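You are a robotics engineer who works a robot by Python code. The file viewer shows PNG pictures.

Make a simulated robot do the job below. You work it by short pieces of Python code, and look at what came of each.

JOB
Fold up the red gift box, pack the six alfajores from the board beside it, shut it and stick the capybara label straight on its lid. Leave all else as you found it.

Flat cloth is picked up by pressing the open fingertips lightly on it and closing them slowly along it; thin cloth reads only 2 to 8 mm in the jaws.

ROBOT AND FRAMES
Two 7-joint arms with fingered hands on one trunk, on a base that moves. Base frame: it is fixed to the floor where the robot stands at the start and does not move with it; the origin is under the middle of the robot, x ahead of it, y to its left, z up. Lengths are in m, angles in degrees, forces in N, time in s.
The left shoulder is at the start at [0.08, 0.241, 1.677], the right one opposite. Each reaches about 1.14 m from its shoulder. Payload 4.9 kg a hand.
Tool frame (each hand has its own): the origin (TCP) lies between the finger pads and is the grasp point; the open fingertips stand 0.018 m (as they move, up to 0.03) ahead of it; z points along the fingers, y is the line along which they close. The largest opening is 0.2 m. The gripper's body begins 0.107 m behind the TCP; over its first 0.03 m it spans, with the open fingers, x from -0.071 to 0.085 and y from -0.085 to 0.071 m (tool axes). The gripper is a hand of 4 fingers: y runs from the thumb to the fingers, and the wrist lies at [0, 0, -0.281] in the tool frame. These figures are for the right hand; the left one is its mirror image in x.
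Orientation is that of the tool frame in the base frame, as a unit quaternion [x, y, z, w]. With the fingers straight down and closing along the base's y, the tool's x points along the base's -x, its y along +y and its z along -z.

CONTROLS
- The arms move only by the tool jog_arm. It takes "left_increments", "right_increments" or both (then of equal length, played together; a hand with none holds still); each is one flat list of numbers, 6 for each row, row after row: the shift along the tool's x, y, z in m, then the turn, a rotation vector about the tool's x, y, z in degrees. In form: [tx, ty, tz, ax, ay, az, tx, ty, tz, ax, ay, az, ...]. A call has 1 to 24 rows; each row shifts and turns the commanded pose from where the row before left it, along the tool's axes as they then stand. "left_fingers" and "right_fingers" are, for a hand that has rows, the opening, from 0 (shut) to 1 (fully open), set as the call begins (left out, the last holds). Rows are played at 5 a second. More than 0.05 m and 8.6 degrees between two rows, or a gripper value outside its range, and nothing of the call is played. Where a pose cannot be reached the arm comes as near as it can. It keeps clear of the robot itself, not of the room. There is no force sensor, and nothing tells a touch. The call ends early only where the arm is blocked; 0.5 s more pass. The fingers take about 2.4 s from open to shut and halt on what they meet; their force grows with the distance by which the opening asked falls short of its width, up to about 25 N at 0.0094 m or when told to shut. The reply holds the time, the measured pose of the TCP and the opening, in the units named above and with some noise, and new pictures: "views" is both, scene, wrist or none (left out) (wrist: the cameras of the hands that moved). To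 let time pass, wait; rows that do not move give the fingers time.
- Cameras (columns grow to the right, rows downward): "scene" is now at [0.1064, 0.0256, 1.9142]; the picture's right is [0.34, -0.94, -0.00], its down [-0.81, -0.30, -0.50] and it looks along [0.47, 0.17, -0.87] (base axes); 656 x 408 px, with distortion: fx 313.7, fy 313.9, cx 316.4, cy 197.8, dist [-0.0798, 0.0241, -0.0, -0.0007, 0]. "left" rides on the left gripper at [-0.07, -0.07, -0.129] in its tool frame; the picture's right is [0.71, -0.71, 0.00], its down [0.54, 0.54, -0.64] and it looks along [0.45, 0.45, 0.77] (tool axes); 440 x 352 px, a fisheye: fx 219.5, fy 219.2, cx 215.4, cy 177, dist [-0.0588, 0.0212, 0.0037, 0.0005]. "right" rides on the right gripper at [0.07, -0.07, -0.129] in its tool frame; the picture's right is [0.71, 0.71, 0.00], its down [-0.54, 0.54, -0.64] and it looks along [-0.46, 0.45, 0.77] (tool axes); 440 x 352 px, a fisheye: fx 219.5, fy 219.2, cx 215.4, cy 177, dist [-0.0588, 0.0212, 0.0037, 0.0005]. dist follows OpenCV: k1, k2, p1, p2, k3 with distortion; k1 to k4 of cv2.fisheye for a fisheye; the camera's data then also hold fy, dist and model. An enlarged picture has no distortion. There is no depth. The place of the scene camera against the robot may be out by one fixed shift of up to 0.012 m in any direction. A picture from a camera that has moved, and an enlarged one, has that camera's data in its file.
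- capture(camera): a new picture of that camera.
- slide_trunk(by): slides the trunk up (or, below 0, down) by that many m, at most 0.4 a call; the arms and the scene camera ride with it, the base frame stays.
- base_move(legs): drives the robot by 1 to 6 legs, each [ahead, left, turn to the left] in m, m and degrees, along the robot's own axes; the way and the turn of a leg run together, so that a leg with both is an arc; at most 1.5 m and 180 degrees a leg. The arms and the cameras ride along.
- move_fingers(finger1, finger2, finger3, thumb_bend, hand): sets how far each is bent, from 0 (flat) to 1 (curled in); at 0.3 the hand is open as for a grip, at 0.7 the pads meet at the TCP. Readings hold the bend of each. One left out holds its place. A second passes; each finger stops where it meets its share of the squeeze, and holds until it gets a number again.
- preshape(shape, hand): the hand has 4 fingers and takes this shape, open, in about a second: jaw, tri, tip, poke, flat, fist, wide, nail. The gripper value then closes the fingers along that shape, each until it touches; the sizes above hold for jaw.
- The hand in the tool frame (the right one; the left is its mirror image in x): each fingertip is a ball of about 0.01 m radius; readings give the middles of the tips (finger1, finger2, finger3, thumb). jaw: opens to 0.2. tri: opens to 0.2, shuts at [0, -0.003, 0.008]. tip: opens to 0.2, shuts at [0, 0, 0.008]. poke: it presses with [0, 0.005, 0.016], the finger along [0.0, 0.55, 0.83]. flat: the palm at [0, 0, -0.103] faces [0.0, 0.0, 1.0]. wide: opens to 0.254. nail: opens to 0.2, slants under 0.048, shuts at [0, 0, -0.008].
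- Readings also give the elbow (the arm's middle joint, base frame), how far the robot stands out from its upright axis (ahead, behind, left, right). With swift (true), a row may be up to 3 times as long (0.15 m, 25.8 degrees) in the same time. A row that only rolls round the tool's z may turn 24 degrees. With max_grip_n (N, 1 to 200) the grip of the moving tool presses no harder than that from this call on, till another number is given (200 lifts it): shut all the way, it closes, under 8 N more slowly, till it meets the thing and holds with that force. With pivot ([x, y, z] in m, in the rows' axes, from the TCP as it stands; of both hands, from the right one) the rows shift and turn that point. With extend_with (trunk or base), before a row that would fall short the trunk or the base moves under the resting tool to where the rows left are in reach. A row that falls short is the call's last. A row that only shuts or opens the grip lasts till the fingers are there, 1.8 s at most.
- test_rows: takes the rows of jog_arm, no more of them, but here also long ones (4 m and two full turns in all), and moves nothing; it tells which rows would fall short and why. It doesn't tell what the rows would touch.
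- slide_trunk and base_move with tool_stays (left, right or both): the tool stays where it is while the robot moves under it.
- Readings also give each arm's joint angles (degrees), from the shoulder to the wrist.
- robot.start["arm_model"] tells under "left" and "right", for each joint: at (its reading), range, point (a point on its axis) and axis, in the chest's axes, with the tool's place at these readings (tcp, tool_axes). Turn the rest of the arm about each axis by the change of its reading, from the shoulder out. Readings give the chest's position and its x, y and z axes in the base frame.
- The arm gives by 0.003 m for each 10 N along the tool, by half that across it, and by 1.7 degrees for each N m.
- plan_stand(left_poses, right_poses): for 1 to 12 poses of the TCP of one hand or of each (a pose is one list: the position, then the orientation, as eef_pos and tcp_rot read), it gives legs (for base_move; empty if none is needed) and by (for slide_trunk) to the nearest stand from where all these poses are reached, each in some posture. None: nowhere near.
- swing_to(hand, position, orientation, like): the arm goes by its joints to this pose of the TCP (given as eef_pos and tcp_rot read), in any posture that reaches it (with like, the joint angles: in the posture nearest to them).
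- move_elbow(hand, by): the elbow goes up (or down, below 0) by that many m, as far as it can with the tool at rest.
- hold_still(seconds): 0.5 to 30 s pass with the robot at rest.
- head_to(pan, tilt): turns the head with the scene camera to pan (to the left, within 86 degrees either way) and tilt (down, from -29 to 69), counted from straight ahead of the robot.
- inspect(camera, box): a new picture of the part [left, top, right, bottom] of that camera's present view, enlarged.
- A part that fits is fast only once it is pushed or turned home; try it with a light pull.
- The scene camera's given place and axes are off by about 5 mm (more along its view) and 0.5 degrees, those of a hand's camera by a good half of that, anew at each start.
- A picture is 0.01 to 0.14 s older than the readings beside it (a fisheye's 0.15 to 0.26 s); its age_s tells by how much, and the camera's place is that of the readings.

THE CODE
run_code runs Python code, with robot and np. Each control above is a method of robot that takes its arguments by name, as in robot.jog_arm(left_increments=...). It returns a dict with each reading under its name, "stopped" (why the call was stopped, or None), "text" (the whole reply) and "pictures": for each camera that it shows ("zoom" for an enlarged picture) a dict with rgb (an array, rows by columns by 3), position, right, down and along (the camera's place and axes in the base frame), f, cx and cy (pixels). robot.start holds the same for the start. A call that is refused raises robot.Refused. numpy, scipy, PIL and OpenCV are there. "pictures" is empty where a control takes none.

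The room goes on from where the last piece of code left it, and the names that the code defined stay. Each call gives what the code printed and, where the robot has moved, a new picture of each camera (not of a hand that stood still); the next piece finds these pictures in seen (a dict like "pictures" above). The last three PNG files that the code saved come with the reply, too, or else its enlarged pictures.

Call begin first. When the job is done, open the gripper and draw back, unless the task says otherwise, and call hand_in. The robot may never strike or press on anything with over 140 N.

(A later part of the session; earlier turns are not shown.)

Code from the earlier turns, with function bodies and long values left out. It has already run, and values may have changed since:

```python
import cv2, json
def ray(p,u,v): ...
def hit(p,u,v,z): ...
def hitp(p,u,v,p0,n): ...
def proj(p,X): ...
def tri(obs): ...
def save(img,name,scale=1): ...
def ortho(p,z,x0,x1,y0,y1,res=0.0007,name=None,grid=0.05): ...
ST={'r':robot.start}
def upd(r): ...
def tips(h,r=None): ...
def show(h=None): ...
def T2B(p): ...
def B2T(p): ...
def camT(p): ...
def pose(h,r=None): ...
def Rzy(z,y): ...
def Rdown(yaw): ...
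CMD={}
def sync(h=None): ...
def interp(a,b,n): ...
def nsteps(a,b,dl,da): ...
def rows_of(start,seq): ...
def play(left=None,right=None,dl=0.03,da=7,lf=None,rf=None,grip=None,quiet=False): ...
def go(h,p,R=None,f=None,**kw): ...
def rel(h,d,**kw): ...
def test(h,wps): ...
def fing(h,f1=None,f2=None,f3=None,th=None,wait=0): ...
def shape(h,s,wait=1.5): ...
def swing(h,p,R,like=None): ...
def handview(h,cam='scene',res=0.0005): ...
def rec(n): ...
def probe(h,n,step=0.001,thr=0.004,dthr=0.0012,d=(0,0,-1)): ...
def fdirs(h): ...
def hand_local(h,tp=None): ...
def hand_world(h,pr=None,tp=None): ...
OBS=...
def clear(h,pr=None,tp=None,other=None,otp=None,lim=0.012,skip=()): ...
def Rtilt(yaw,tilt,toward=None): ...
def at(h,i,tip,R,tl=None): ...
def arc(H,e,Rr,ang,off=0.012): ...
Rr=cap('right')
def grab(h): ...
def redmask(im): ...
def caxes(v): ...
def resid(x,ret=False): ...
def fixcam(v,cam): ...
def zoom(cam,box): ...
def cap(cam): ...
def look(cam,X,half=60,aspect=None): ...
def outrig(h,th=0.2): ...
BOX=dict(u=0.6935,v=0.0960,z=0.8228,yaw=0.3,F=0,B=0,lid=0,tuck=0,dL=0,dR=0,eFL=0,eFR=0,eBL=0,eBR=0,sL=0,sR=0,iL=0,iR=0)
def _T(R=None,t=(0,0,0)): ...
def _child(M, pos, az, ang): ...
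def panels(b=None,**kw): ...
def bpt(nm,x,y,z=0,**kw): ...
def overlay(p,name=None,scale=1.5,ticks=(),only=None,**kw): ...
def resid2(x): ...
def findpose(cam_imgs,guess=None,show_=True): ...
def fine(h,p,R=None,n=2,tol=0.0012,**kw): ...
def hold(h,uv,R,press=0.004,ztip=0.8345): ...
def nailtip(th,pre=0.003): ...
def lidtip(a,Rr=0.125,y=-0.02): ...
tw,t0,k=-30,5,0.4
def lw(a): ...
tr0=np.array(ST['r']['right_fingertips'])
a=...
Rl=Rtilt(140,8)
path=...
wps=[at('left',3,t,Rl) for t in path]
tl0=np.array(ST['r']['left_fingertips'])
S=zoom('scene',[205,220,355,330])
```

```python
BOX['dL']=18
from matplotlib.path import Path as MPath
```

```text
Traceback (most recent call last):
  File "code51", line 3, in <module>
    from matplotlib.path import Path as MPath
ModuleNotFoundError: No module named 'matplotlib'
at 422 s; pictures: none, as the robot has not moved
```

```python
BOX['dL']=18
def pdist(P,M,poly):
    L=(np.linalg.inv(M)@np.c_[P,np.ones(len(P))].T).T[:,:3]; c=np.array(poly,np.float32)*1000
    d2=np.array([max(0,-cv2.pointPolygonTest(c,(float(q[0]*1000),float(q[1]*1000)),True))/1000 for q in L])
    return np.hypot(d2,L[:,2])
def boxclear(h,pr=None,tp=None,lim=0.004,**kw):
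    P,Rd,N=hand_world(h,pr,tp); out={}
    N=list(N)
    for i in range(4): N[i*12+11]+='T'; N[i*12+10]+='T'
    for nm,(M,poly) in panels(**kw).items():
        d=pdist(P,M,poly)-Rd
        for n in set(N):
            m=min(d[i] for i in range(len(N)) if N[i]==n)
            if m<lim: out[nm+':'+n]=round(float(m),3)
    return out
rel('right',[0,0,0.02],quiet=True)
hc=bpt('base',0.083,-0.02); go('right',[hc[0],hc[1],0.88],Rdown(135+3.5),quiet=True)
hold('right',hc[:2],Rdown(135+3.5),press=0.006)
def bw(a,Rr=0.058):
    R=Rtilt(np.interp(a,[0,90],[125,140]),np.interp(a,[20,90],[30,20]))
    return at('left',3,bpt('B',Rr,-0.095,-0.0115,B=a),R)
R0=Rtilt(125,30)
t1=bpt('B',0.078,-0.098,-0.026); print(t1)
pre=[at('left',3,t1+[-0.005,0.10,0.0],R0),at('left',3,t1,R0),at('left',3,t1+[0,0,0.015],R0),bw(12,0.074),bw(25,0.066)]
for w,a in zip(pre,(0,0,0,12,25)): print(a,w[0],clear('left',w),boxclear('left',w,B=a))
for a in (40,60,90,115,140): print(a,bw(a)[0],clear('left',bw(a)),boxclear('left',bw(a),B=a),boxclear('right',B=a,lim=0.002))
test('left',pre+[bw(a) for a in (40,90,140)])
```

```text
right fine err [ 0.0006  0.0005 -0.001 ]
held; tips [[0.6479, 0.0816, 0.8345], [0.6437, 0.1808, 0.8352], [0.7409, 0.1836, 0.8349], [0.7472, 0.0882, 0.8346]] lag 0.005800000000000027
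[0.4532 0.2376 0.795 ]
0 [0.3854 0.4283 0.7342] {} {}
0 [0.3904 0.3283 0.7342] {} {'B:th': 0.004, 'lid:thT': 0.003, 'lid:th': -0.006, 'dL:thT': 0.003, 'dL:th': -0.011}
0 [0.3904 0.3283 0.7492] {} {'B:thT': -0.003, 'B:th': -0.002, 'eBL:th': 0.003, 'lid:thT': -0.01, 'lid:th': -0.007, 'dL:f3': 0.003, 'dL:thT': -0.008, 'dL:th': -0.007}
12 [0.3907 0.3233 0.7643] {'table:th': 0.01} {'B:thT': -0.004, 'B:th': -0.003, 'eBL:th': 0.004, 'lid:thT': -0.008, 'lid:th': -0.009, 'dL:thT': -0.004, 'dL:th': -0.008}
25 [0.397  0.3219 0.779 ] {'table:th': 0.01} {'B:thT': -0.004, 'B:th': -0.007, 'eBL:thT': 0.004, 'eBL:th': 0.0, 'lid:thT': -0.004, 'lid:th': -0.009, 'dL:thT': -0.001, 'dL:th': -0.008}
40 [0.4047 0.3212 0.7942] {} {'B:thT': -0.003, 'B:th': -0.007, 'eBL:th': -0.002, 'lid:thT': 0.001, 'lid:th': -0.009, 'dL:thT': 0.004, 'dL:th': -0.01, 'dL:palm': 0.002} {'base:f1T': -0.004, 'base:f2T': -0.003, 'F:thT': -0.004, 'F:f3T': -0.004}
60 [0.4108 0.3193 0.8159] {} {'B:thT': -0.001, 'B:th': -0.001, 'eBL:th': 0.003, 'lid:thT': 0.002, 'lid:th': -0.008, 'dL:th': -0.011, 'dL:palm': 0.0} {'base:f1T': -0.004, 'base:f2T': -0.003, 'F:thT': -0.004, 'F:f3T': -0.004}
90 [0.4288 0.3157 0.8383] {} {'B:thT': -0.0, 'lid:th': 0.003, 'dL:th': 0.003} {'base:f1T': -0.004, 'base:f2T': -0.003, 'F:thT': -0.004, 'F:f3T': -0.004}
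115 [0.4543 0.3173 0.8377] {} {'B:thT': -0.0} {'base:f1T': -0.004, 'base:f2T': -0.003, 'F:thT': -0.004, 'F:f3T': -0.004}
140 [0.4772 0.3187 0.8263] {} {'B:thT': -0.0} {'base:f1T': -0.004, 'base:f2T': -0.003, 'F:thT': -0.004, 'F:f3T': -0.004, 'lid:palm': -0.009, 'tuck:wrist': -0.005}
every row is in reach
left fingertips at the last pose, as now bent (base frame): [[0.533, 0.283, 0.863], [0.487, 0.284, 0.852], [0.483, 0.237, 0.863], [0.597, 0.162, 0.867]]
at 428 s; pictures: scene, right
```

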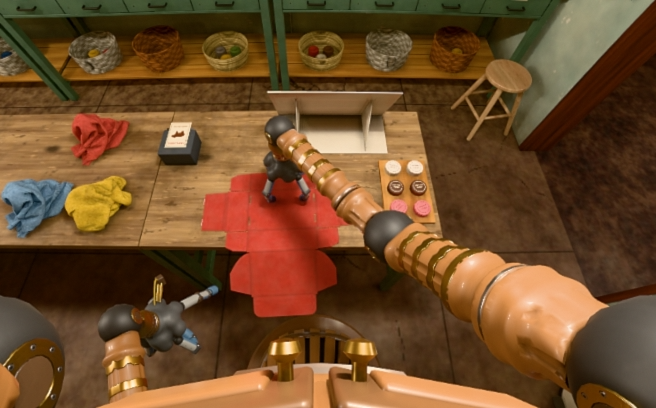

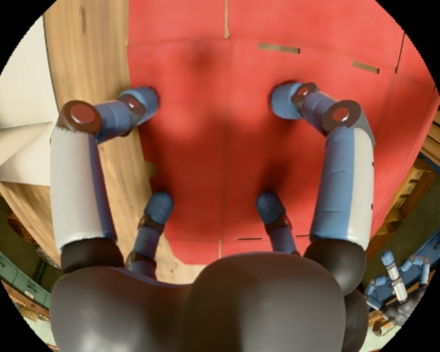

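```python
def minclear(h,pr,tp=None,fi=3,obs=True,skipp=(),**kw):
    P,Rd,N=hand_world(h,pr,tp); keep=np.ones(len(P),bool); keep[fi*12+9:fi*12+12]=False
    best=(1,'')
    for nm,(M,poly) in panels(**kw).items():
        if nm in skipp: continue
        L=(np.linalg.inv(M)@np.c_[P,np.ones(len(P))].T).T[:,:3]; idx=np.where(keep&(np.abs(L[:,2])-Rd<0.03))[0]
        if len(idx)==0: continue
        d=pdist(P[idx],M,poly)-Rd[idx]; j=d.argmin()
        if d[j]<best[0]: best=(d[j],nm+':'+N[idx[j]])
    if obs:
        for k,(lo,hi) in OBS.items():
            q=np.maximum(np.array(lo)-P,P-np.array(hi)); d=np.linalg.norm(np.maximum(q,0),axis=1)+np.minimum(q.max(1),0)-Rd; d[~keep]=1; j=d.argmin()
            if d[j]<best[0]: best=(d[j],k+':'+N[j])
        o='left' if h=='right' else 'right'
        Q,Qd,QN=hand_world(o); D=(np.linalg.norm(P[:,None]-Q[None],axis=2)-Rd[:,None]-Qd[None]).min()-0.01
        if D<best[0]: best=(D,'hand')
    return best
def table(h,tip,yaws,tilts,fi=3,**kw):
    for t in tilts:
        print('  tilt',t,' '.join('%d:%.3f(%s)'%((y,)+minclear(h,at(h,fi,tip,Rtilt(y,t)),fi=fi,**kw)) for y in yaws))
for a,Rr_,o in ((0,0.074,-0.02),(15,0.072,-0.0115),(30,0.062,-0.0115),(50,0.058,-0.0115),(70,0.058,-0.0115)):
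    print(a); table('left',bpt('B',Rr_,-0.102,o,B=a),(90,105,120,135),(15,30,45),B=a)
```

```text
0
  tilt 15 90:-0.029(table:f1) 105:-0.023(table:f1) 120:-0.011(dL:th) 135:-0.010(dL:th)
  tilt 30 90:-0.032(table:f1) 105:-0.032(table:f1) 120:-0.010(dL:th) 135:-0.011(dL:th)
  tilt 45 90:-0.041(table:palm) 105:-0.016(table:f1) 120:-0.009(dL:th) 135:-0.011(dL:th)
15
  tilt 15 90:-0.004(dL:th) 105:-0.005(dL:th) 120:-0.004(dL:th) 135:-0.003(dL:th)
  tilt 30 90:-0.036(table:f1) 105:-0.027(table:f1) 120:-0.008(dL:th) 135:-0.007(dL:th)
  tilt 45 90:-0.034(table:f1) 105:-0.034(table:f1) 120:-0.011(dL:th) 135:-0.011(dL:th)
30
  tilt 15 90:-0.005(B:th) 105:-0.007(B:th) 120:-0.008(dL:th) 135:-0.009(dL:th)
  tilt 30 90:-0.022(table:f1) 105:-0.022(table:f1) 120:-0.009(dL:th) 135:-0.010(dL:th)
  tilt 45 90:-0.035(table:f1) 105:-0.035(table:f1) 120:-0.021(table:f1) 135:-0.011(dL:th)
50
  tilt 15 90:-0.010(B:th) 105:-0.011(B:th) 120:-0.009(dL:th) 135:-0.009(dL:th)
  tilt 30 90:-0.019(table:f2) 105:-0.008(dL:th) 120:-0.011(dL:th) 135:-0.011(dL:th)
  tilt 45 90:-0.036(table:f1) 105:-0.036(table:f1) 120:-0.025(table:f1) 135:0.000(dL:th)
70
  tilt 15 90:-0.011(dL:th) 105:-0.010(dL:th) 120:-0.011(dL:th) 135:-0.011(dL:th)
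  tilt 30 90:-0.024(table:f2) 105:-0.005(dL:th) 120:-0.002(dL:th) 135:0.000(dL:th)
  tilt 45 90:-0.032(table:f2) 105:-0.024(table:f1) 120:-0.024(table:f1) 135:-0.005(table:f1)
at 428 s; pictures: none, as the robot has not moved
```

```python
def bw(a,Rr=0.058,o=-0.0115):
    R=Rtilt(np.interp(a,[0,40,90],[130,135,140]),np.interp(a,[0,20,50,70,110],[22,22,36,33,20]))
    return at('left',3,bpt('B',Rr,-0.099,o,B=a),R,tl=[0,-0.1317,-0.002])
w0=bw(0,0.076,-0.03)
pre=[(w0[0]+[-0.01,0.11,0.0],w0[1]),w0,bw(0,0.076,-0.012),bw(12,0.075),bw(22,0.068),bw(32,0.062),bw(42),bw(52),bw(62),bw(72)]
for w in pre: print(w[0],clear('left',w,lim=0.006))
play(left=pre[:1],quiet=True)
# go in beneath the lid flap
w1=(w0[0]+[-0.01,0.11,-0.025],w0[1]); w2=(w0[0]+[-0.002,0.02,-0.025],w0[1])
print(boxclear('left',w1),boxclear('left',w2),clear('left',w2))
play(left=[w1,w2],dl=0.015,quiet=True)
play(left=pre[1:],dl=0.008)
S=zoom('scene',[195,150,390,330]); overlay(S,'a.png',B=72)
overlay(cap('right'),'b.png',2,B=72);
```

```text
[0.3671 0.4417 0.7398] {}
[0.3771 0.3317 0.7398] {}
[0.3771 0.3317 0.7578] {}
[0.375  0.3296 0.7742] {}
[0.382  0.3277 0.7827] {}
[0.392  0.323  0.7813] {}
[0.402  0.3179 0.7793] {}
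[0.41   0.3138 0.7811] {}
[0.4146 0.3143 0.7911] {}
[0.42   0.315  0.8004] {}
{} {'dL:th': -0.0} {}
left at [0.4196 0.3163 0.7982] err [-0.0004  0.0013 -0.0022] 0.4 deg
at 437 s; pictures: scene, right, left, a.png, b.png
```

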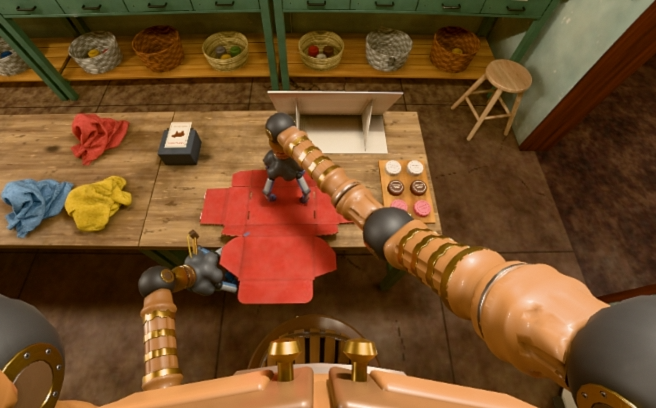

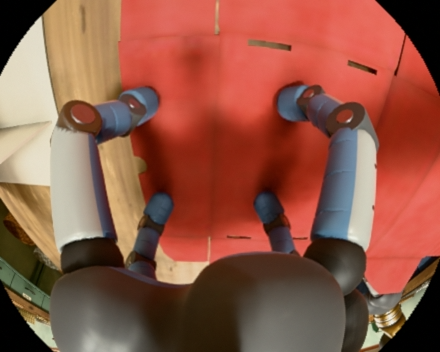

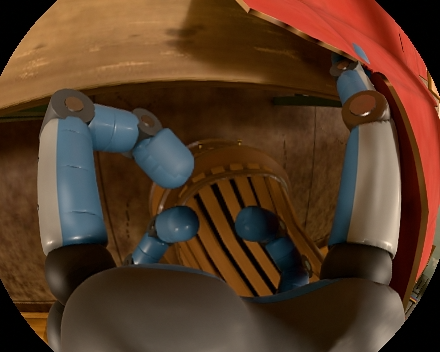

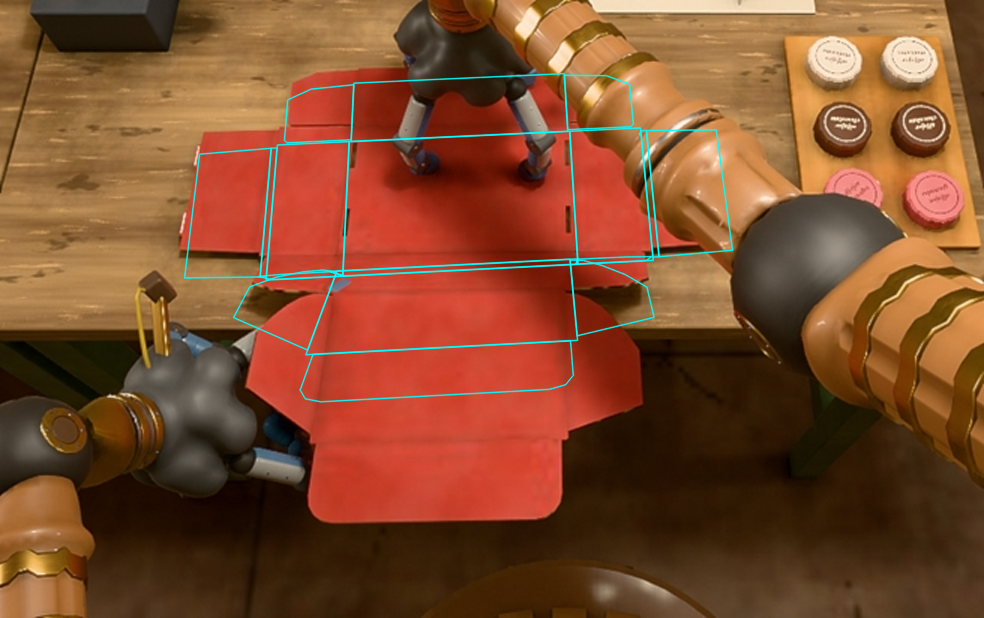

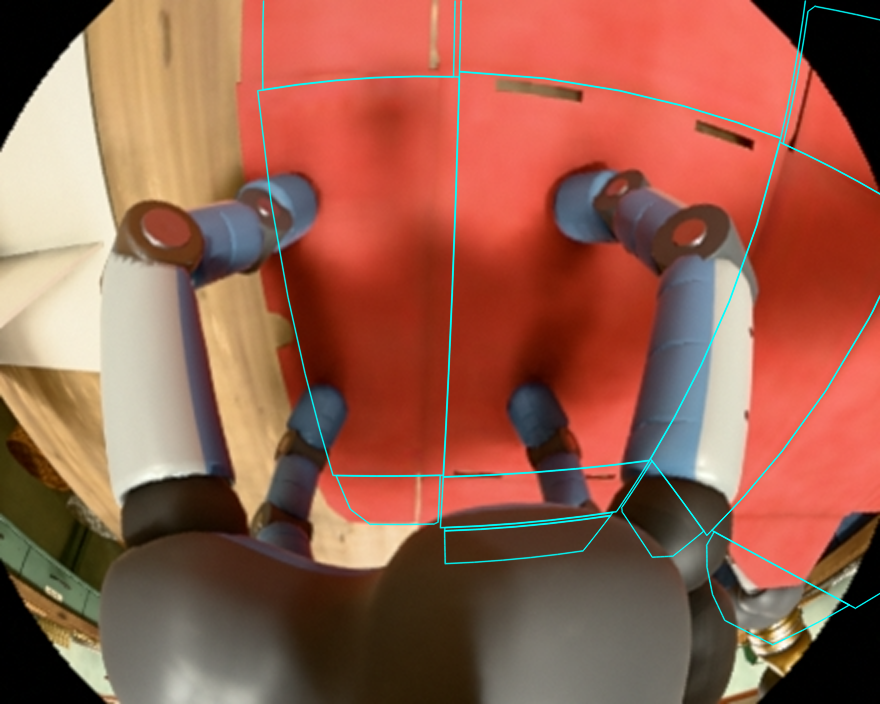

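```python
print(ST['r']['right_fingertips'],tips('right'),pose('right')[0]-CMD['right'][0])
print(ST['r']['left_fingertips'],tips('left')[3])
a_=look('scene',[0.56,0.25,0.85],45); save(a_['rgb'],'a.png',1.5)
b_=zoom('left',[230,0,440,160]); save(b_['rgb'],'b.png',2)
c_=zoom('right',[200,0,440,280]); save(c_['rgb'],'c.png',2)
```

```text
[[0.07, 0.002, 0.0076], [0.0002, 0.0681, 0.0088], [-0.0695, 0.0001, 0.0076], [0.0002, -0.0689, 0.0077]] [[0.6476 0.0845 0.8382]
 [0.6443 0.1806 0.8375]
 [0.7414 0.1878 0.8363]
 [0.7469 0.0898 0.8356]] [0.0002 0.0015 0.0079]
[[-0.0344, -0.0002, -0.0397], [0.0, 0.0341, -0.0391], [0.0341, -0.0005, -0.0391], [0.0, -0.1188, 0.0057]] [0.4969 0.247  0.8563]
at 437 s; pictures: a.png, b.png, c.png
```

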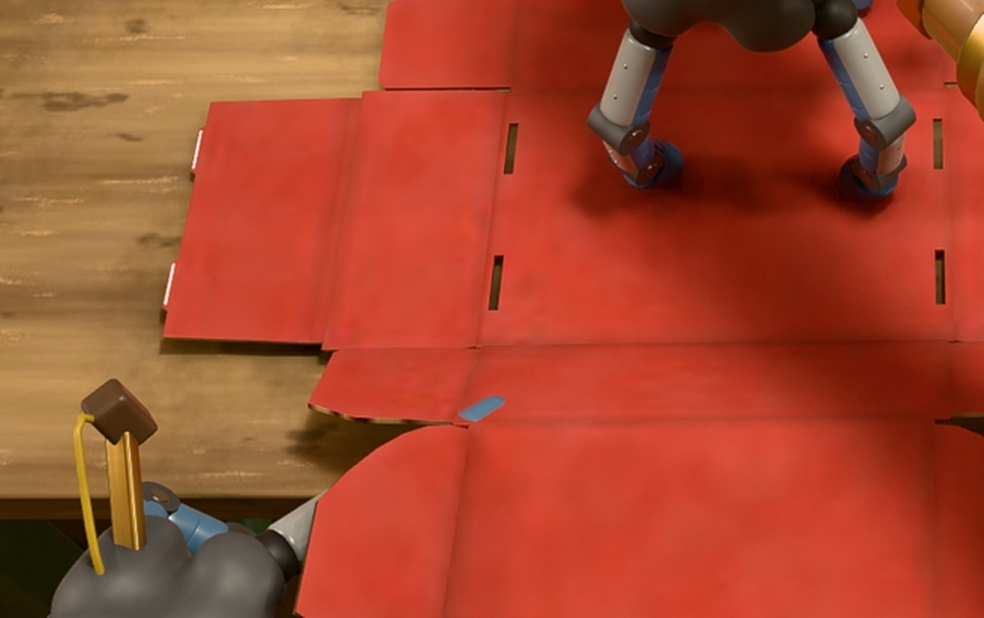

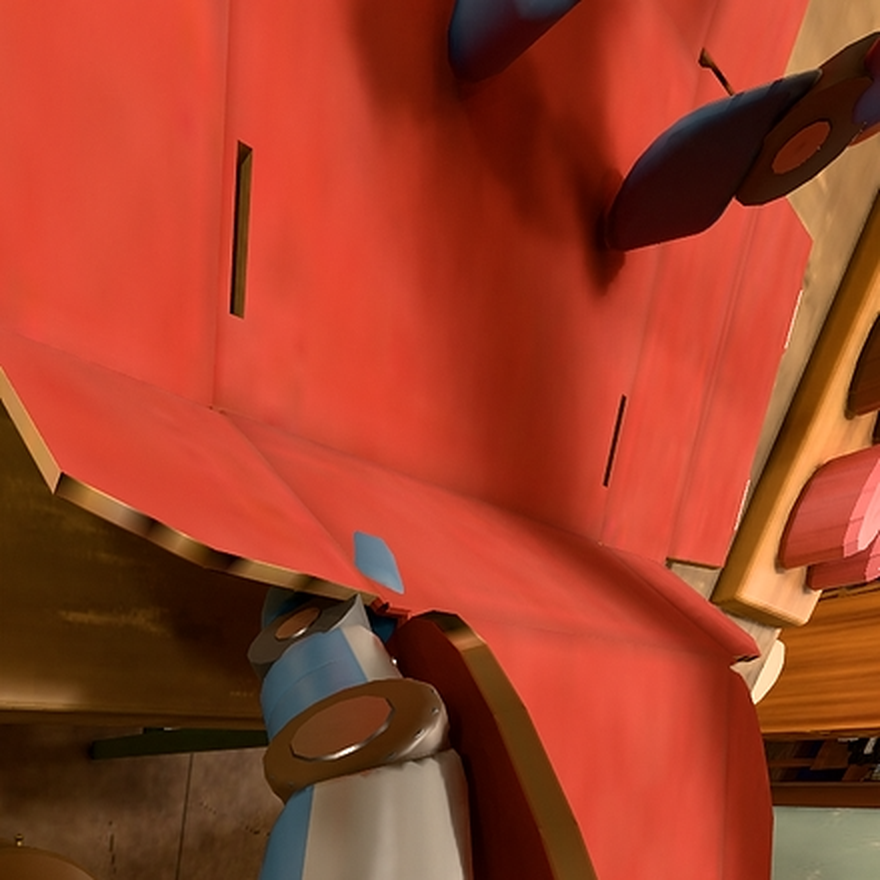

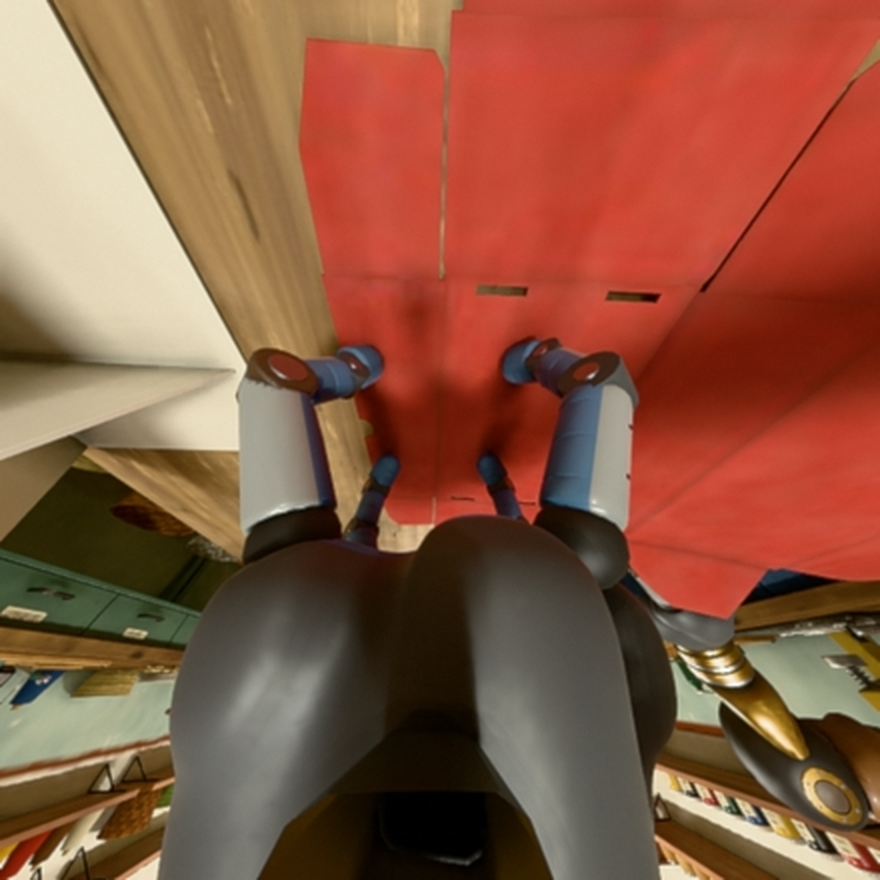

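```python
rel('right',[-0.002,0,-0.005],dl=0.002,quiet=True) if False else None
def play(left=None,right=None,dl=0.03,da=7,lf=None,rf=None,grip=None,quiet=False,tol=0.008):
    W={h:w for h,w in (('left',left),('right',right)) if w is not None}
    seq={h:[] for h in W}; cur={h:CMD[h] for h in W}
    for i in range(len(list(W.values())[0])):
        tg={h:(np.array(W[h][i][0],float),W[h][i][1] if W[h][i][1] is not None else cur[h][1]) for h in W}
        n=max(nsteps(cur[h],tg[h],dl,da) for h in W)
        for h in W: seq[h]+=interp(cur[h],tg[h],n); cur[h]=tg[h]
    N=len(list(seq.values())[0])
    for s in range(0,N,24):
        kw={}
        for h in W: kw[h+'_increments']=rows_of(CMD[h],seq[h][s:s+24])
        if s==0:
            if lf is not None: kw['left_fingers']=lf
            if rf is not None: kw['right_fingers']=rf
            if grip is not None: kw['max_grip_n']=grip
        r=upd(robot.jog_arm(**kw))
        for h in W: CMD[h]=seq[h][s:s+24][-1]
        bad=bool(r.get('stopped'))
        for h in W:
            p,R=pose(h); e=p-CMD[h][0]; ea=np.degrees((R.inv()*CMD[h][1]).magnitude())
            if np.linalg.norm(e)>tol or ea>4: bad=True
            if bad or (not quiet and s+24>=N): print(h,'at',p,'err',e,'%.1f deg'%ea)
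        if bad:
            print(r['text'].split('time:')[0]); 
            for h in W: sync(h)
            raise RuntimeError('move fell short')
    return r
rel('right',[0,0,-0.004],dl=0.002,tol=0.02)
print(tips('right'),ST['r']['left_fingertips'][3])
BOX.update(u=0.62,yaw=1.5)
S=zoom('scene',[195,150,390,330]); findpose([S]); overlay(S,'a.png',B=40,ticks=[('B','B',(.073,.1125),range(0,91,10))]);
```

```text
right at [0.6995 0.1367 0.8457] err [0.0041 0.0027 0.0128] 1.4 deg
[[0.6594 0.0845 0.839 ]
 [0.6438 0.1815 0.8404]
 [0.7445 0.1878 0.8352]
 [0.7505 0.0905 0.8371]] [0.0, -0.1188, 0.0057]
box [0.6237 0.1505] yaw 1.33 4 res 0.0054
at 439 s; pictures: scene, a.png
```

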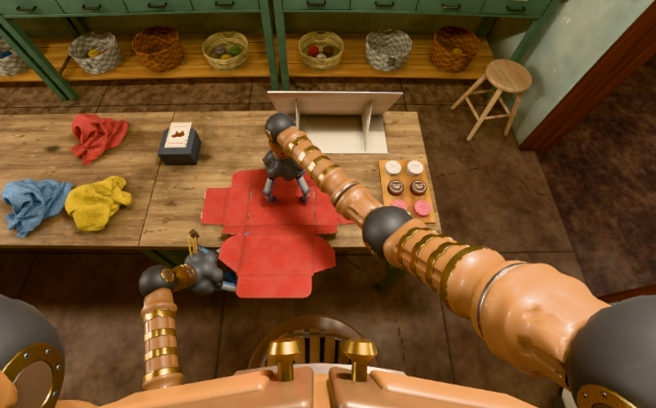

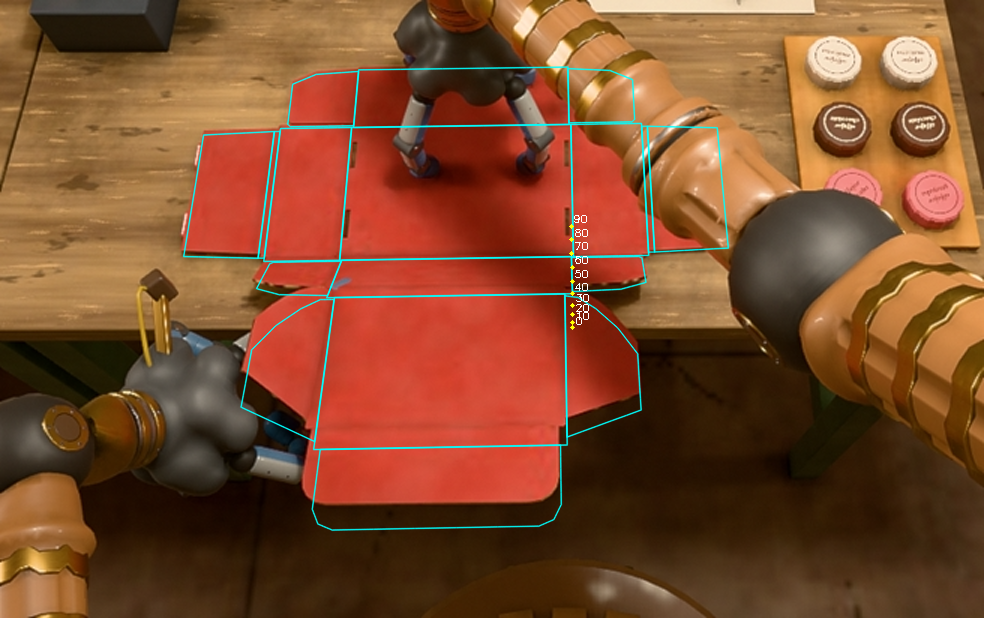

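```python
ims=[]
for i in range(2):
    ims.append(zoom('scene',[200,170,370,320])['rgb']); upd(robot.hold_still(seconds=0.5)); print(tips('right')[:,2],ST['r']['left_fingertips'][3],pose('right')[0]-CMD['right'][0])
rel('right',[0,0,0.004],dl=0.002,tol=0.02)
for i in range(2):
    ims.append(zoom('scene',[200,170,370,320])['rgb']); upd(robot.hold_still(seconds=0.5)); print(tips('right')[:,2],ST['r']['left_fingertips'][3],pose('right')[0]-CMD['right'][0])
save(np.vstack([np.hstack(ims[:2]),np.hstack(ims[2:])]),'a.png')
b_=zoom('left',[230,0,440,210]); save(b_['rgb'],'b.png',2)
```

```text
[0.8355 0.8366 0.8347 0.8323] [0.0007, -0.1198, 0.0053] [0.0031 0.0025 0.0089]
[0.8364 0.8349 0.8331 0.833 ] [0.0007, -0.1198, 0.0053] [0.0024 0.0029 0.01  ]
right at [0.6966 0.1343 0.8431] err [0.0011 0.0002 0.0062] 0.5 deg
[0.8345 0.8344 0.8338 0.8321] [0.0, -0.121, 0.005] [0.0002 0.0016 0.0054]
[0.8349 0.8348 0.8338 0.8322] [0.0, -0.121, 0.005] [0.0022 0.0004 0.0055]
at 442 s; pictures: scene, right, a.png, b.png
```

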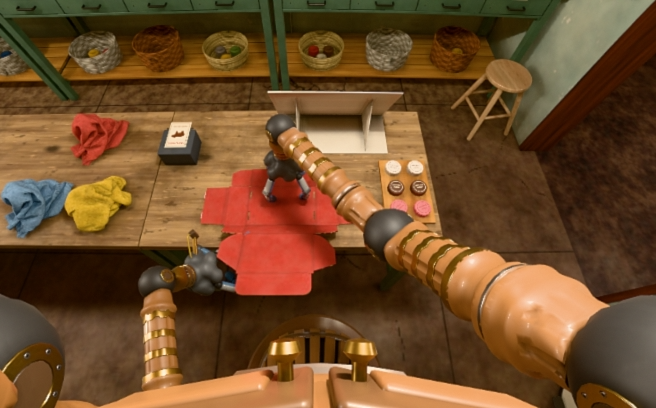

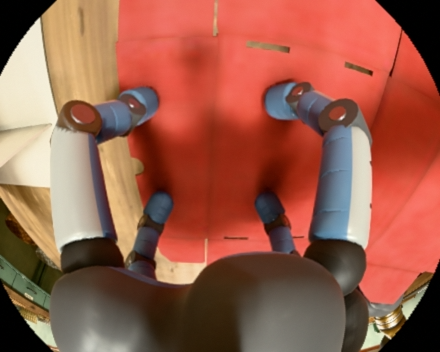

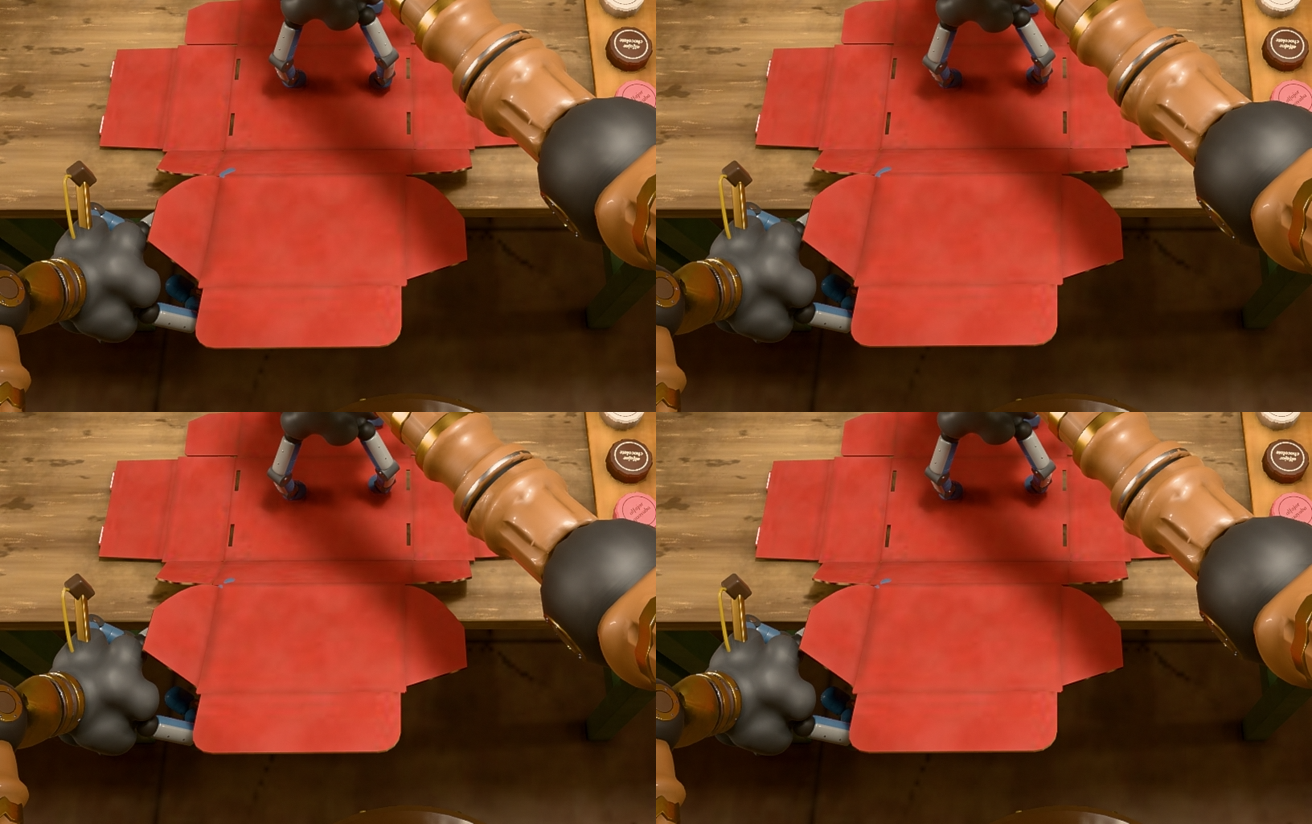

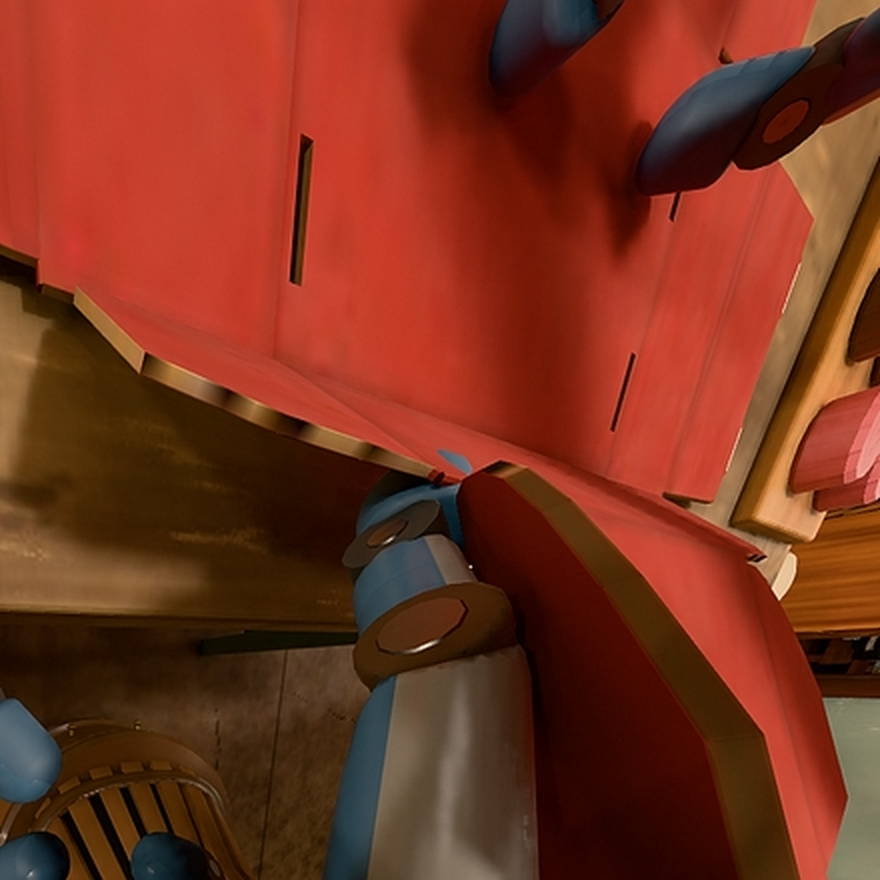

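```python
S=zoom('scene',[200,150,370,320]); findpose([S])
def Bang():
    t=tips('left')[3]; M=panels()['base'][0]; l=np.linalg.inv(M)@np.r_[t,1]; x,z=-(l[0]+0.0745),l[2]
    Rr=np.hypot(x,z); return np.degrees(np.arctan2(z,x)+np.arcsin(0.011/Rr)).round(1),round(Rr,4),l[1].round(4)
print(Bang())
def bw2(a,Rr=0.058):
    R=Rtilt(np.interp(a,[0,40,90],[130,135,142]),np.interp(a,[0,20,50,70,110],[22,22,36,33,22]))
    return at('left',3,bpt('B',Rr,-0.096,-0.0115,B=a),R)
for a in (60,68,76,84,92):
    w=bw2(a); go('left',*w,dl=0.003,quiet=True); upd(robot.hold_still(seconds=0.5))
    print(a,Bang(),ST['r']['left_fingertips'][3],tips('right')[:,2],clear('left',lim=0.005))
S=zoom('scene',[200,130,370,300]); findpose([S]); overlay(S,'a.png',B=92,ticks=[('B','B',(.073,.1125),range(0,141,10))]);
```

```text
box [0.6244 0.1511] yaw 1.14 4 res 0.0044
(np.float64(48.0), np.float64(0.0619), np.float64(0.0977))
60 (np.float64(59.2), np.float64(0.0571), np.float64(0.0972)) [0.0005, -0.1203, 0.0052] [0.8356 0.8352 0.8347 0.8342] {}
68 (np.float64(68.0), np.float64(0.059), np.float64(0.0977)) [-0.0001, -0.1205, 0.0047] [0.8337 0.8355 0.8341 0.834 ] {}
76 (np.float64(75.8), np.float64(0.0579), np.float64(0.097)) [-0.0002, -0.1208, 0.0048] [0.834  0.8347 0.8337 0.8331] {}
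84 (np.float64(81.9), np.float64(0.0592), np.float64(0.0955)) [0.0001, -0.1212, 0.0036] [0.8337 0.8341 0.8334 0.8331] {}
92 (np.float64(91.7), np.float64(0.0588), np.float64(0.0962)) [-0.0006, -0.1222, 0.0035] [0.8336 0.8342 0.8335 0.833 ] {}
box [0.6311 0.1559] yaw -2.23 3 res 0.0011
at 450 s; pictures: scene, left, a.png
```

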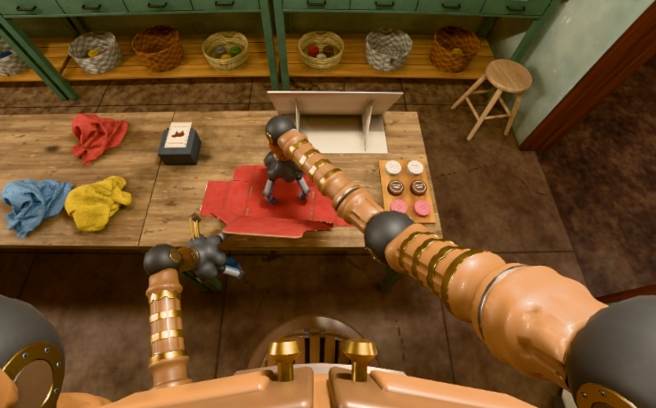

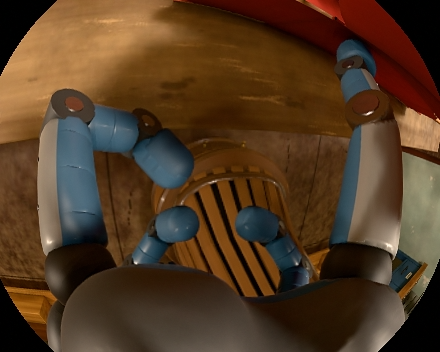

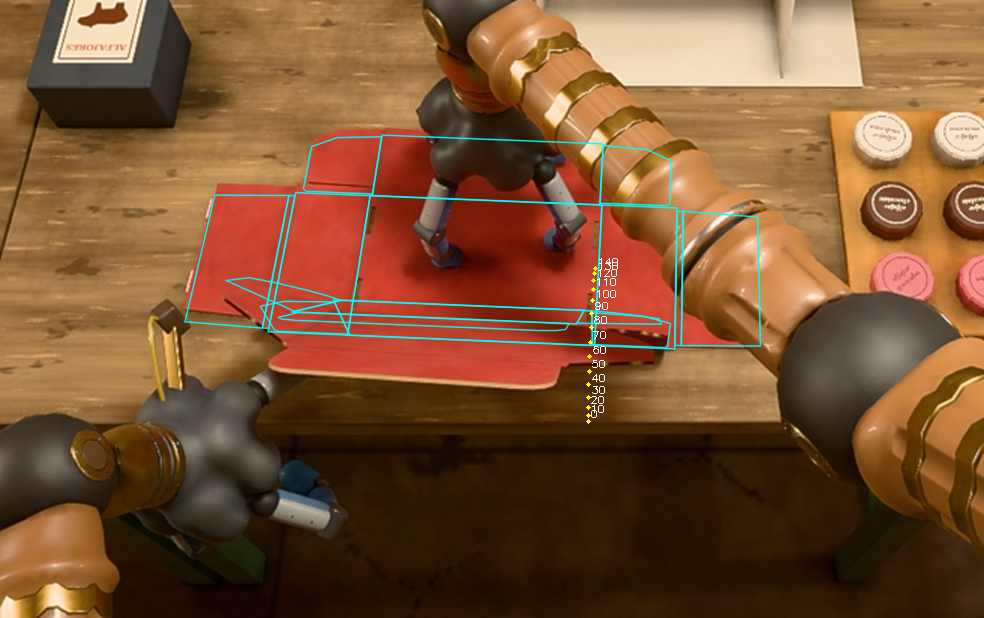

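```python
print(Bang())
for a in (68,55,44): go('left',*bw2(a),dl=0.006,quiet=True)
print(Bang(),ST['r']['left_fingertips'][3])
rel('right',[0,0,0.012],dl=0.003,quiet=True,tol=0.02); rel('right',[0,0,0.05],quiet=True)
fing('right',.3,.3,.3,.3,wait=1)
Rr=zoom('right',[90,10,350,270]); S=zoom('scene',[200,150,370,320]); findpose([Rr,S])
overlay(S,'a.png',B=44,ticks=[('B','B',(.073,.1125),range(0,141,10))]); overlay(Rr,'b.png',2,B=44);
```

```text
(np.float64(80.1), np.float64(0.0618), np.float64(0.086))
left at [0.4413 0.3328 0.7956] err [0.0053 0.0031 0.0076] 2.5 deg

Traceback (most recent call last):
  File "code59", line 3, in <module>
    for a in (68,55,44): go('left',*bw2(a),dl=0.006,quiet=True)
                         ~~^^^^^^^^^^^^^^^^^^^^^^^^^^^^^^^^^^^^
  File "code8", line 61, in go
    return play(**{h:[(p,R)],h[0]+'f':f},**kw)
  File "code56", line 28, in play
    raise RuntimeError('move fell short')
RuntimeError: move fell short
at 453 s; pictures: scene, left
```

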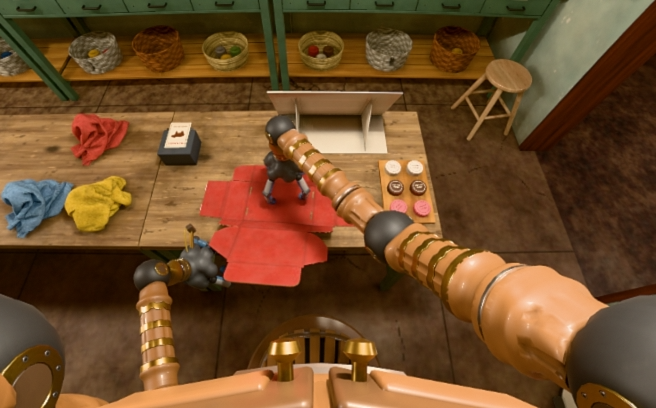

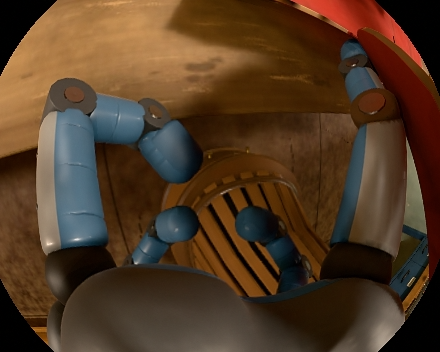

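```python
print(clear('left'))
_play=play
def play(left=None,right=None,check=True,**kw):
    if check:
        for h,w in (('left',left),('right',right)):
            if w is None: continue
            cur=CMD[h]
            for p,R in w:
                tg=(np.array(p,float),R if R is not None else cur[1])
                for pr in interp(cur,tg,nsteps(cur,tg,0.02,10)):
                    P,Rd,N=hand_world(h,pr); tipm=np.zeros(len(P),bool)
                    for i in range(4): tipm[i*12+10:i*12+12]=True
                    for k,(lo,hi) in OBS.items():
                        q=np.maximum(np.array(lo)-P,P-np.array(hi)); d=np.linalg.norm(np.maximum(q,0),axis=1)+np.minimum(q.max(1),0)-Rd
                        if k=='table': d[tipm]+=0.012
                        if d.min()<0.001: raise RuntimeError('check: %s %s would hit %s by %.3f at %s'%(h,N[d.argmin()],k,d.min(),pr[0]))
                cur=tg
    return _play(left=left,right=right,**kw)
go('left',CMD['left'][0]+[-0.02,0.01,0.005],dl=0.006,check=False)
print(clear('left'),Bang(),ST['r']['left_fingertips'])
S=zoom('scene',[200,150,370,320]); findpose([S]);overlay(S,'a.png',B=48,ticks=[('B','B',(.073,.1125),range(0,141,10))]);
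```

```text
{'table:f1': -0.002}
left at [0.4176 0.3394 0.793 ] err [-0.0037 -0.0034 -0.0076] 2.8 deg

Traceback (most recent call last):
  File "code60", line 20, in <module>
    go('left',CMD['left'][0]+[-0.02,0.01,0.005],dl=0.006,check=False)
    ~~^^^^^^^^^^^^^^^^^^^^^^^^^^^^^^^^^^^^^^^^^^^^^^^^^^^^^^^^^^^^^^^
  File "code8", line 61, in go
    return play(**{h:[(p,R)],h[0]+'f':f},**kw)
  File "code60", line 19, in play
    return _play(left=left,right=right,**kw)
  File "code56", line 28, in play
    raise RuntimeError('move fell short')
RuntimeError: move fell short
at 455 s; pictures: scene, left
```

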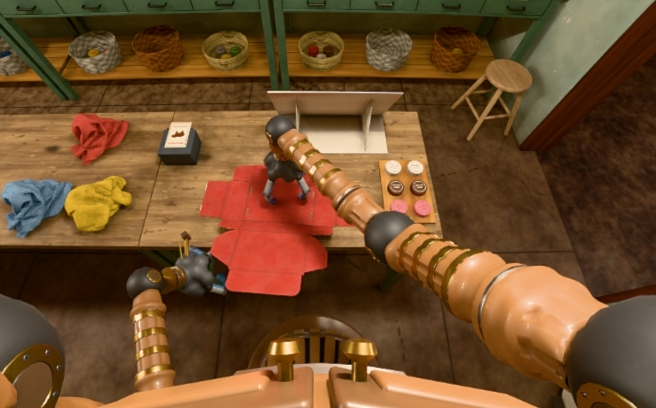

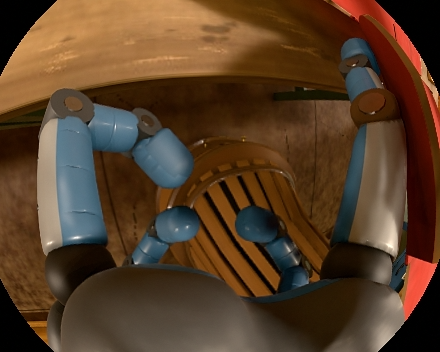

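```python
print(clear('left'),Bang(),ST['r']['left_fingertips'])
rel('right',[0,0,0.012],dl=0.003,quiet=True,tol=0.02); rel('right',[0,0,0.05],quiet=True)
fing('right',.3,.3,.3,.3,wait=1)
Rr=zoom('right',[90,10,350,270]); S=zoom('scene',[200,150,370,320]); findpose([Rr,S])
overlay(S,'a.png',B=44,ticks=[('B','B',(.073,.1125),range(0,141,10))]); overlay(Rr,'b.png',2,B=44);
```

```text
{} (np.float64(38.2), np.float64(0.0775), np.float64(0.1037)) [[-0.0334, 0.0002, -0.0388], [0.0, 0.0341, -0.0391], [0.0341, -0.0005, -0.0391], [0.0004, -0.1256, 0.0018]]
box [0.6345 0.1567] yaw -3.38 3 res 0.0004
at 459 s; pictures: scene, right, a.png, b.png
```

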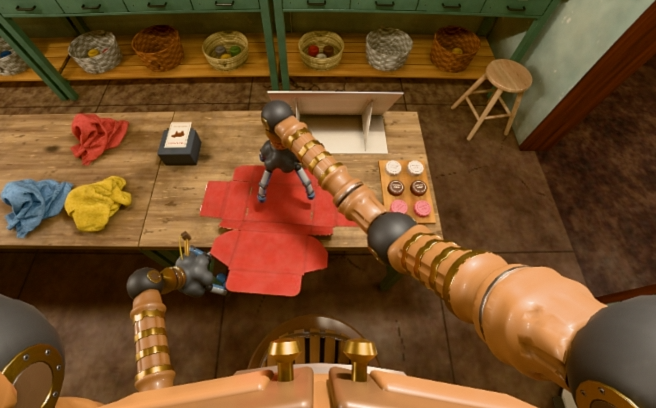

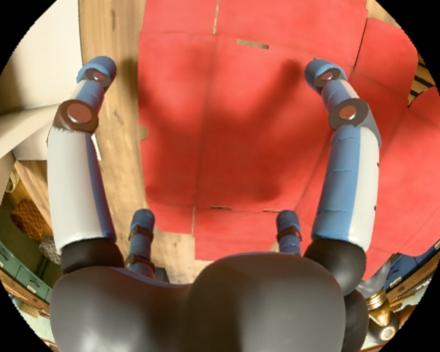

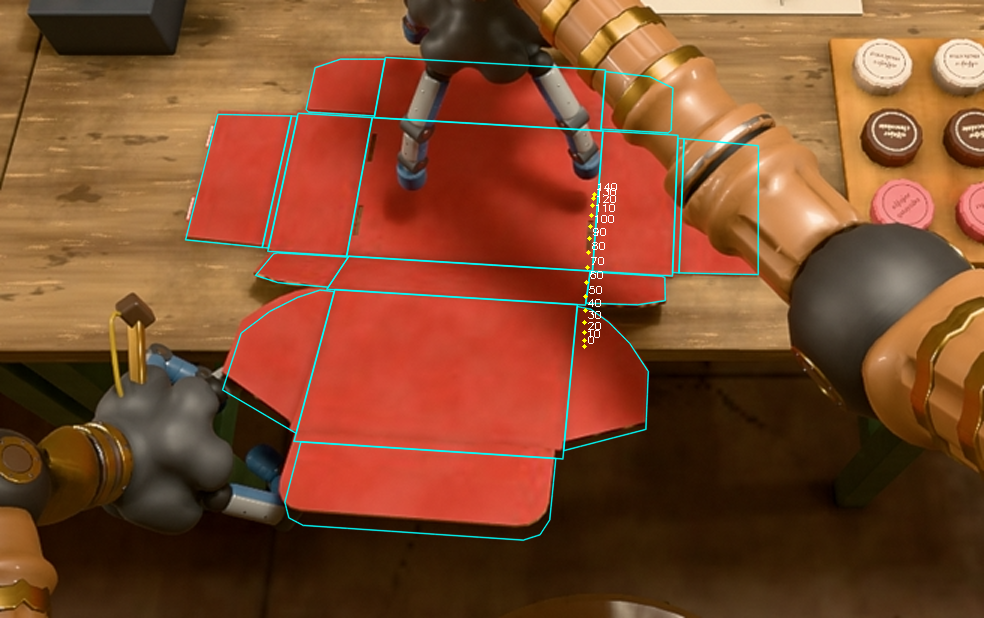

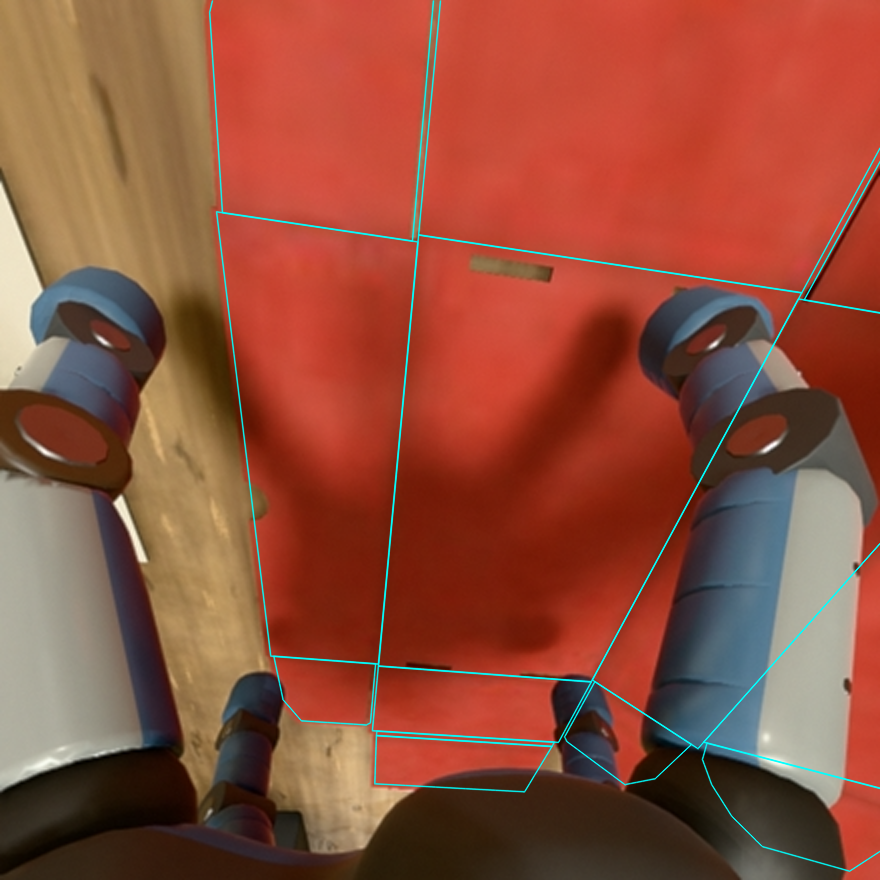

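```python
BOX.update(B=45,lid=-25)
hc=bpt('base',0.0785,0.022); Rh=Rdown(135+BOX['yaw'])
go('right',[hc[0],hc[1],0.87],Rh,quiet=True)
hold('right',hc[:2],Rh,press=0.005,ztip=0.8315)
Mi=np.linalg.inv(panels()['base'][0]); print([(Mi@np.r_[t,1])[:2].round(4) for t in tips('right')])
for a,y_ in ((50,-0.098),(65,-0.098),(80,-0.095),(100,-0.085),(120,-0.07),(140,-0.06)):
    print(a); table('left',bpt('B',0.06,y_,-0.0115,B=a),(125,138,150),(14,22,30),B=a)
show('left')
```

```text
right fine err [ 0.001  -0.0008  0.    ]
held; tips [[0.6352, 0.1011, 0.8313], [0.644, 0.257, 0.8307], [0.8002, 0.2458, 0.8288], [0.7913, 0.0916, 0.8291]] lag 0.0034999999999999476
[array([ 0.0039, -0.0554]), array([0.0035, 0.1007]), array([0.1601, 0.0988]), array([ 0.1603, -0.0558])]
50
  tilt 14 125:-0.011(lid:th) 138:-0.010(lid:th) 150:-0.010(lid:th)
  tilt 22 125:-0.011(dL:th) 138:-0.013(dL:palm) 150:-0.015(dL:palm)
  tilt 30 125:-0.011(dL:th) 138:-0.011(dL:th) 150:-0.011(dL:th)
65
  tilt 14 125:-0.011(dL:th) 138:-0.012(dL:palm) 150:-0.011(dL:th)
  tilt 22 125:-0.008(dL:th) 138:-0.006(dL:th) 150:-0.005(dL:th)
  tilt 30 125:-0.003(dL:th) 138:-0.002(dL:th) 150:-0.001(dL:th)
80
  tilt 14 125:-0.005(dL:th) 138:-0.003(lid:th) 150:-0.002(lid:th)
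  tilt 22 125:-0.001(dL:th) 138:0.000(lid:th) 150:0.002(lid:th)
  tilt 30 125:0.002(lid:th) 138:0.004(lid:th) 150:0.005(lid:th)
100
  tilt 14 125:0.005(lid:th) 138:0.006(lid:th) 150:0.007(lid:th)
  tilt 22 125:0.007(lid:th) 138:0.008(lid:th) 150:0.010(lid:th)
  tilt 30 125:0.001(table:f2) 138:0.011(lid:th) 150:0.012(lid:th)
120
  tilt 14 125:0.012(lid:th) 138:0.013(lid:th) 150:0.014(lid:th)
  tilt 22 125:0.008(table:f2) 138:0.015(lid:th) 150:0.016(lid:th)
  tilt 30 125:-0.015(table:f2) 138:0.006(table:f2) 150:0.013(table:f1)
140
  tilt 14 125:0.018(lid:th) 138:0.019(lid:th) 150:0.020(lid:th)
  tilt 22 125:-0.002(table:f2) 138:0.005(table:f2) 150:0.020(table:f2)
  tilt 30 125:-0.028(table:f2) 138:-0.013(table:f2) 150:0.002(table:f2)
left p [0.4175 0.3393 0.7926] z [ 0.387 -0.383 -0.839] y [-0.602  0.585 -0.544] gap 0.1212 bend [0.75, 0.75, 0.75, 0.26] q [4.2, -28.6, 20.0, 106.6, 42.1, -69.2, 103.2]
at 463 s; pictures: scene, right
```

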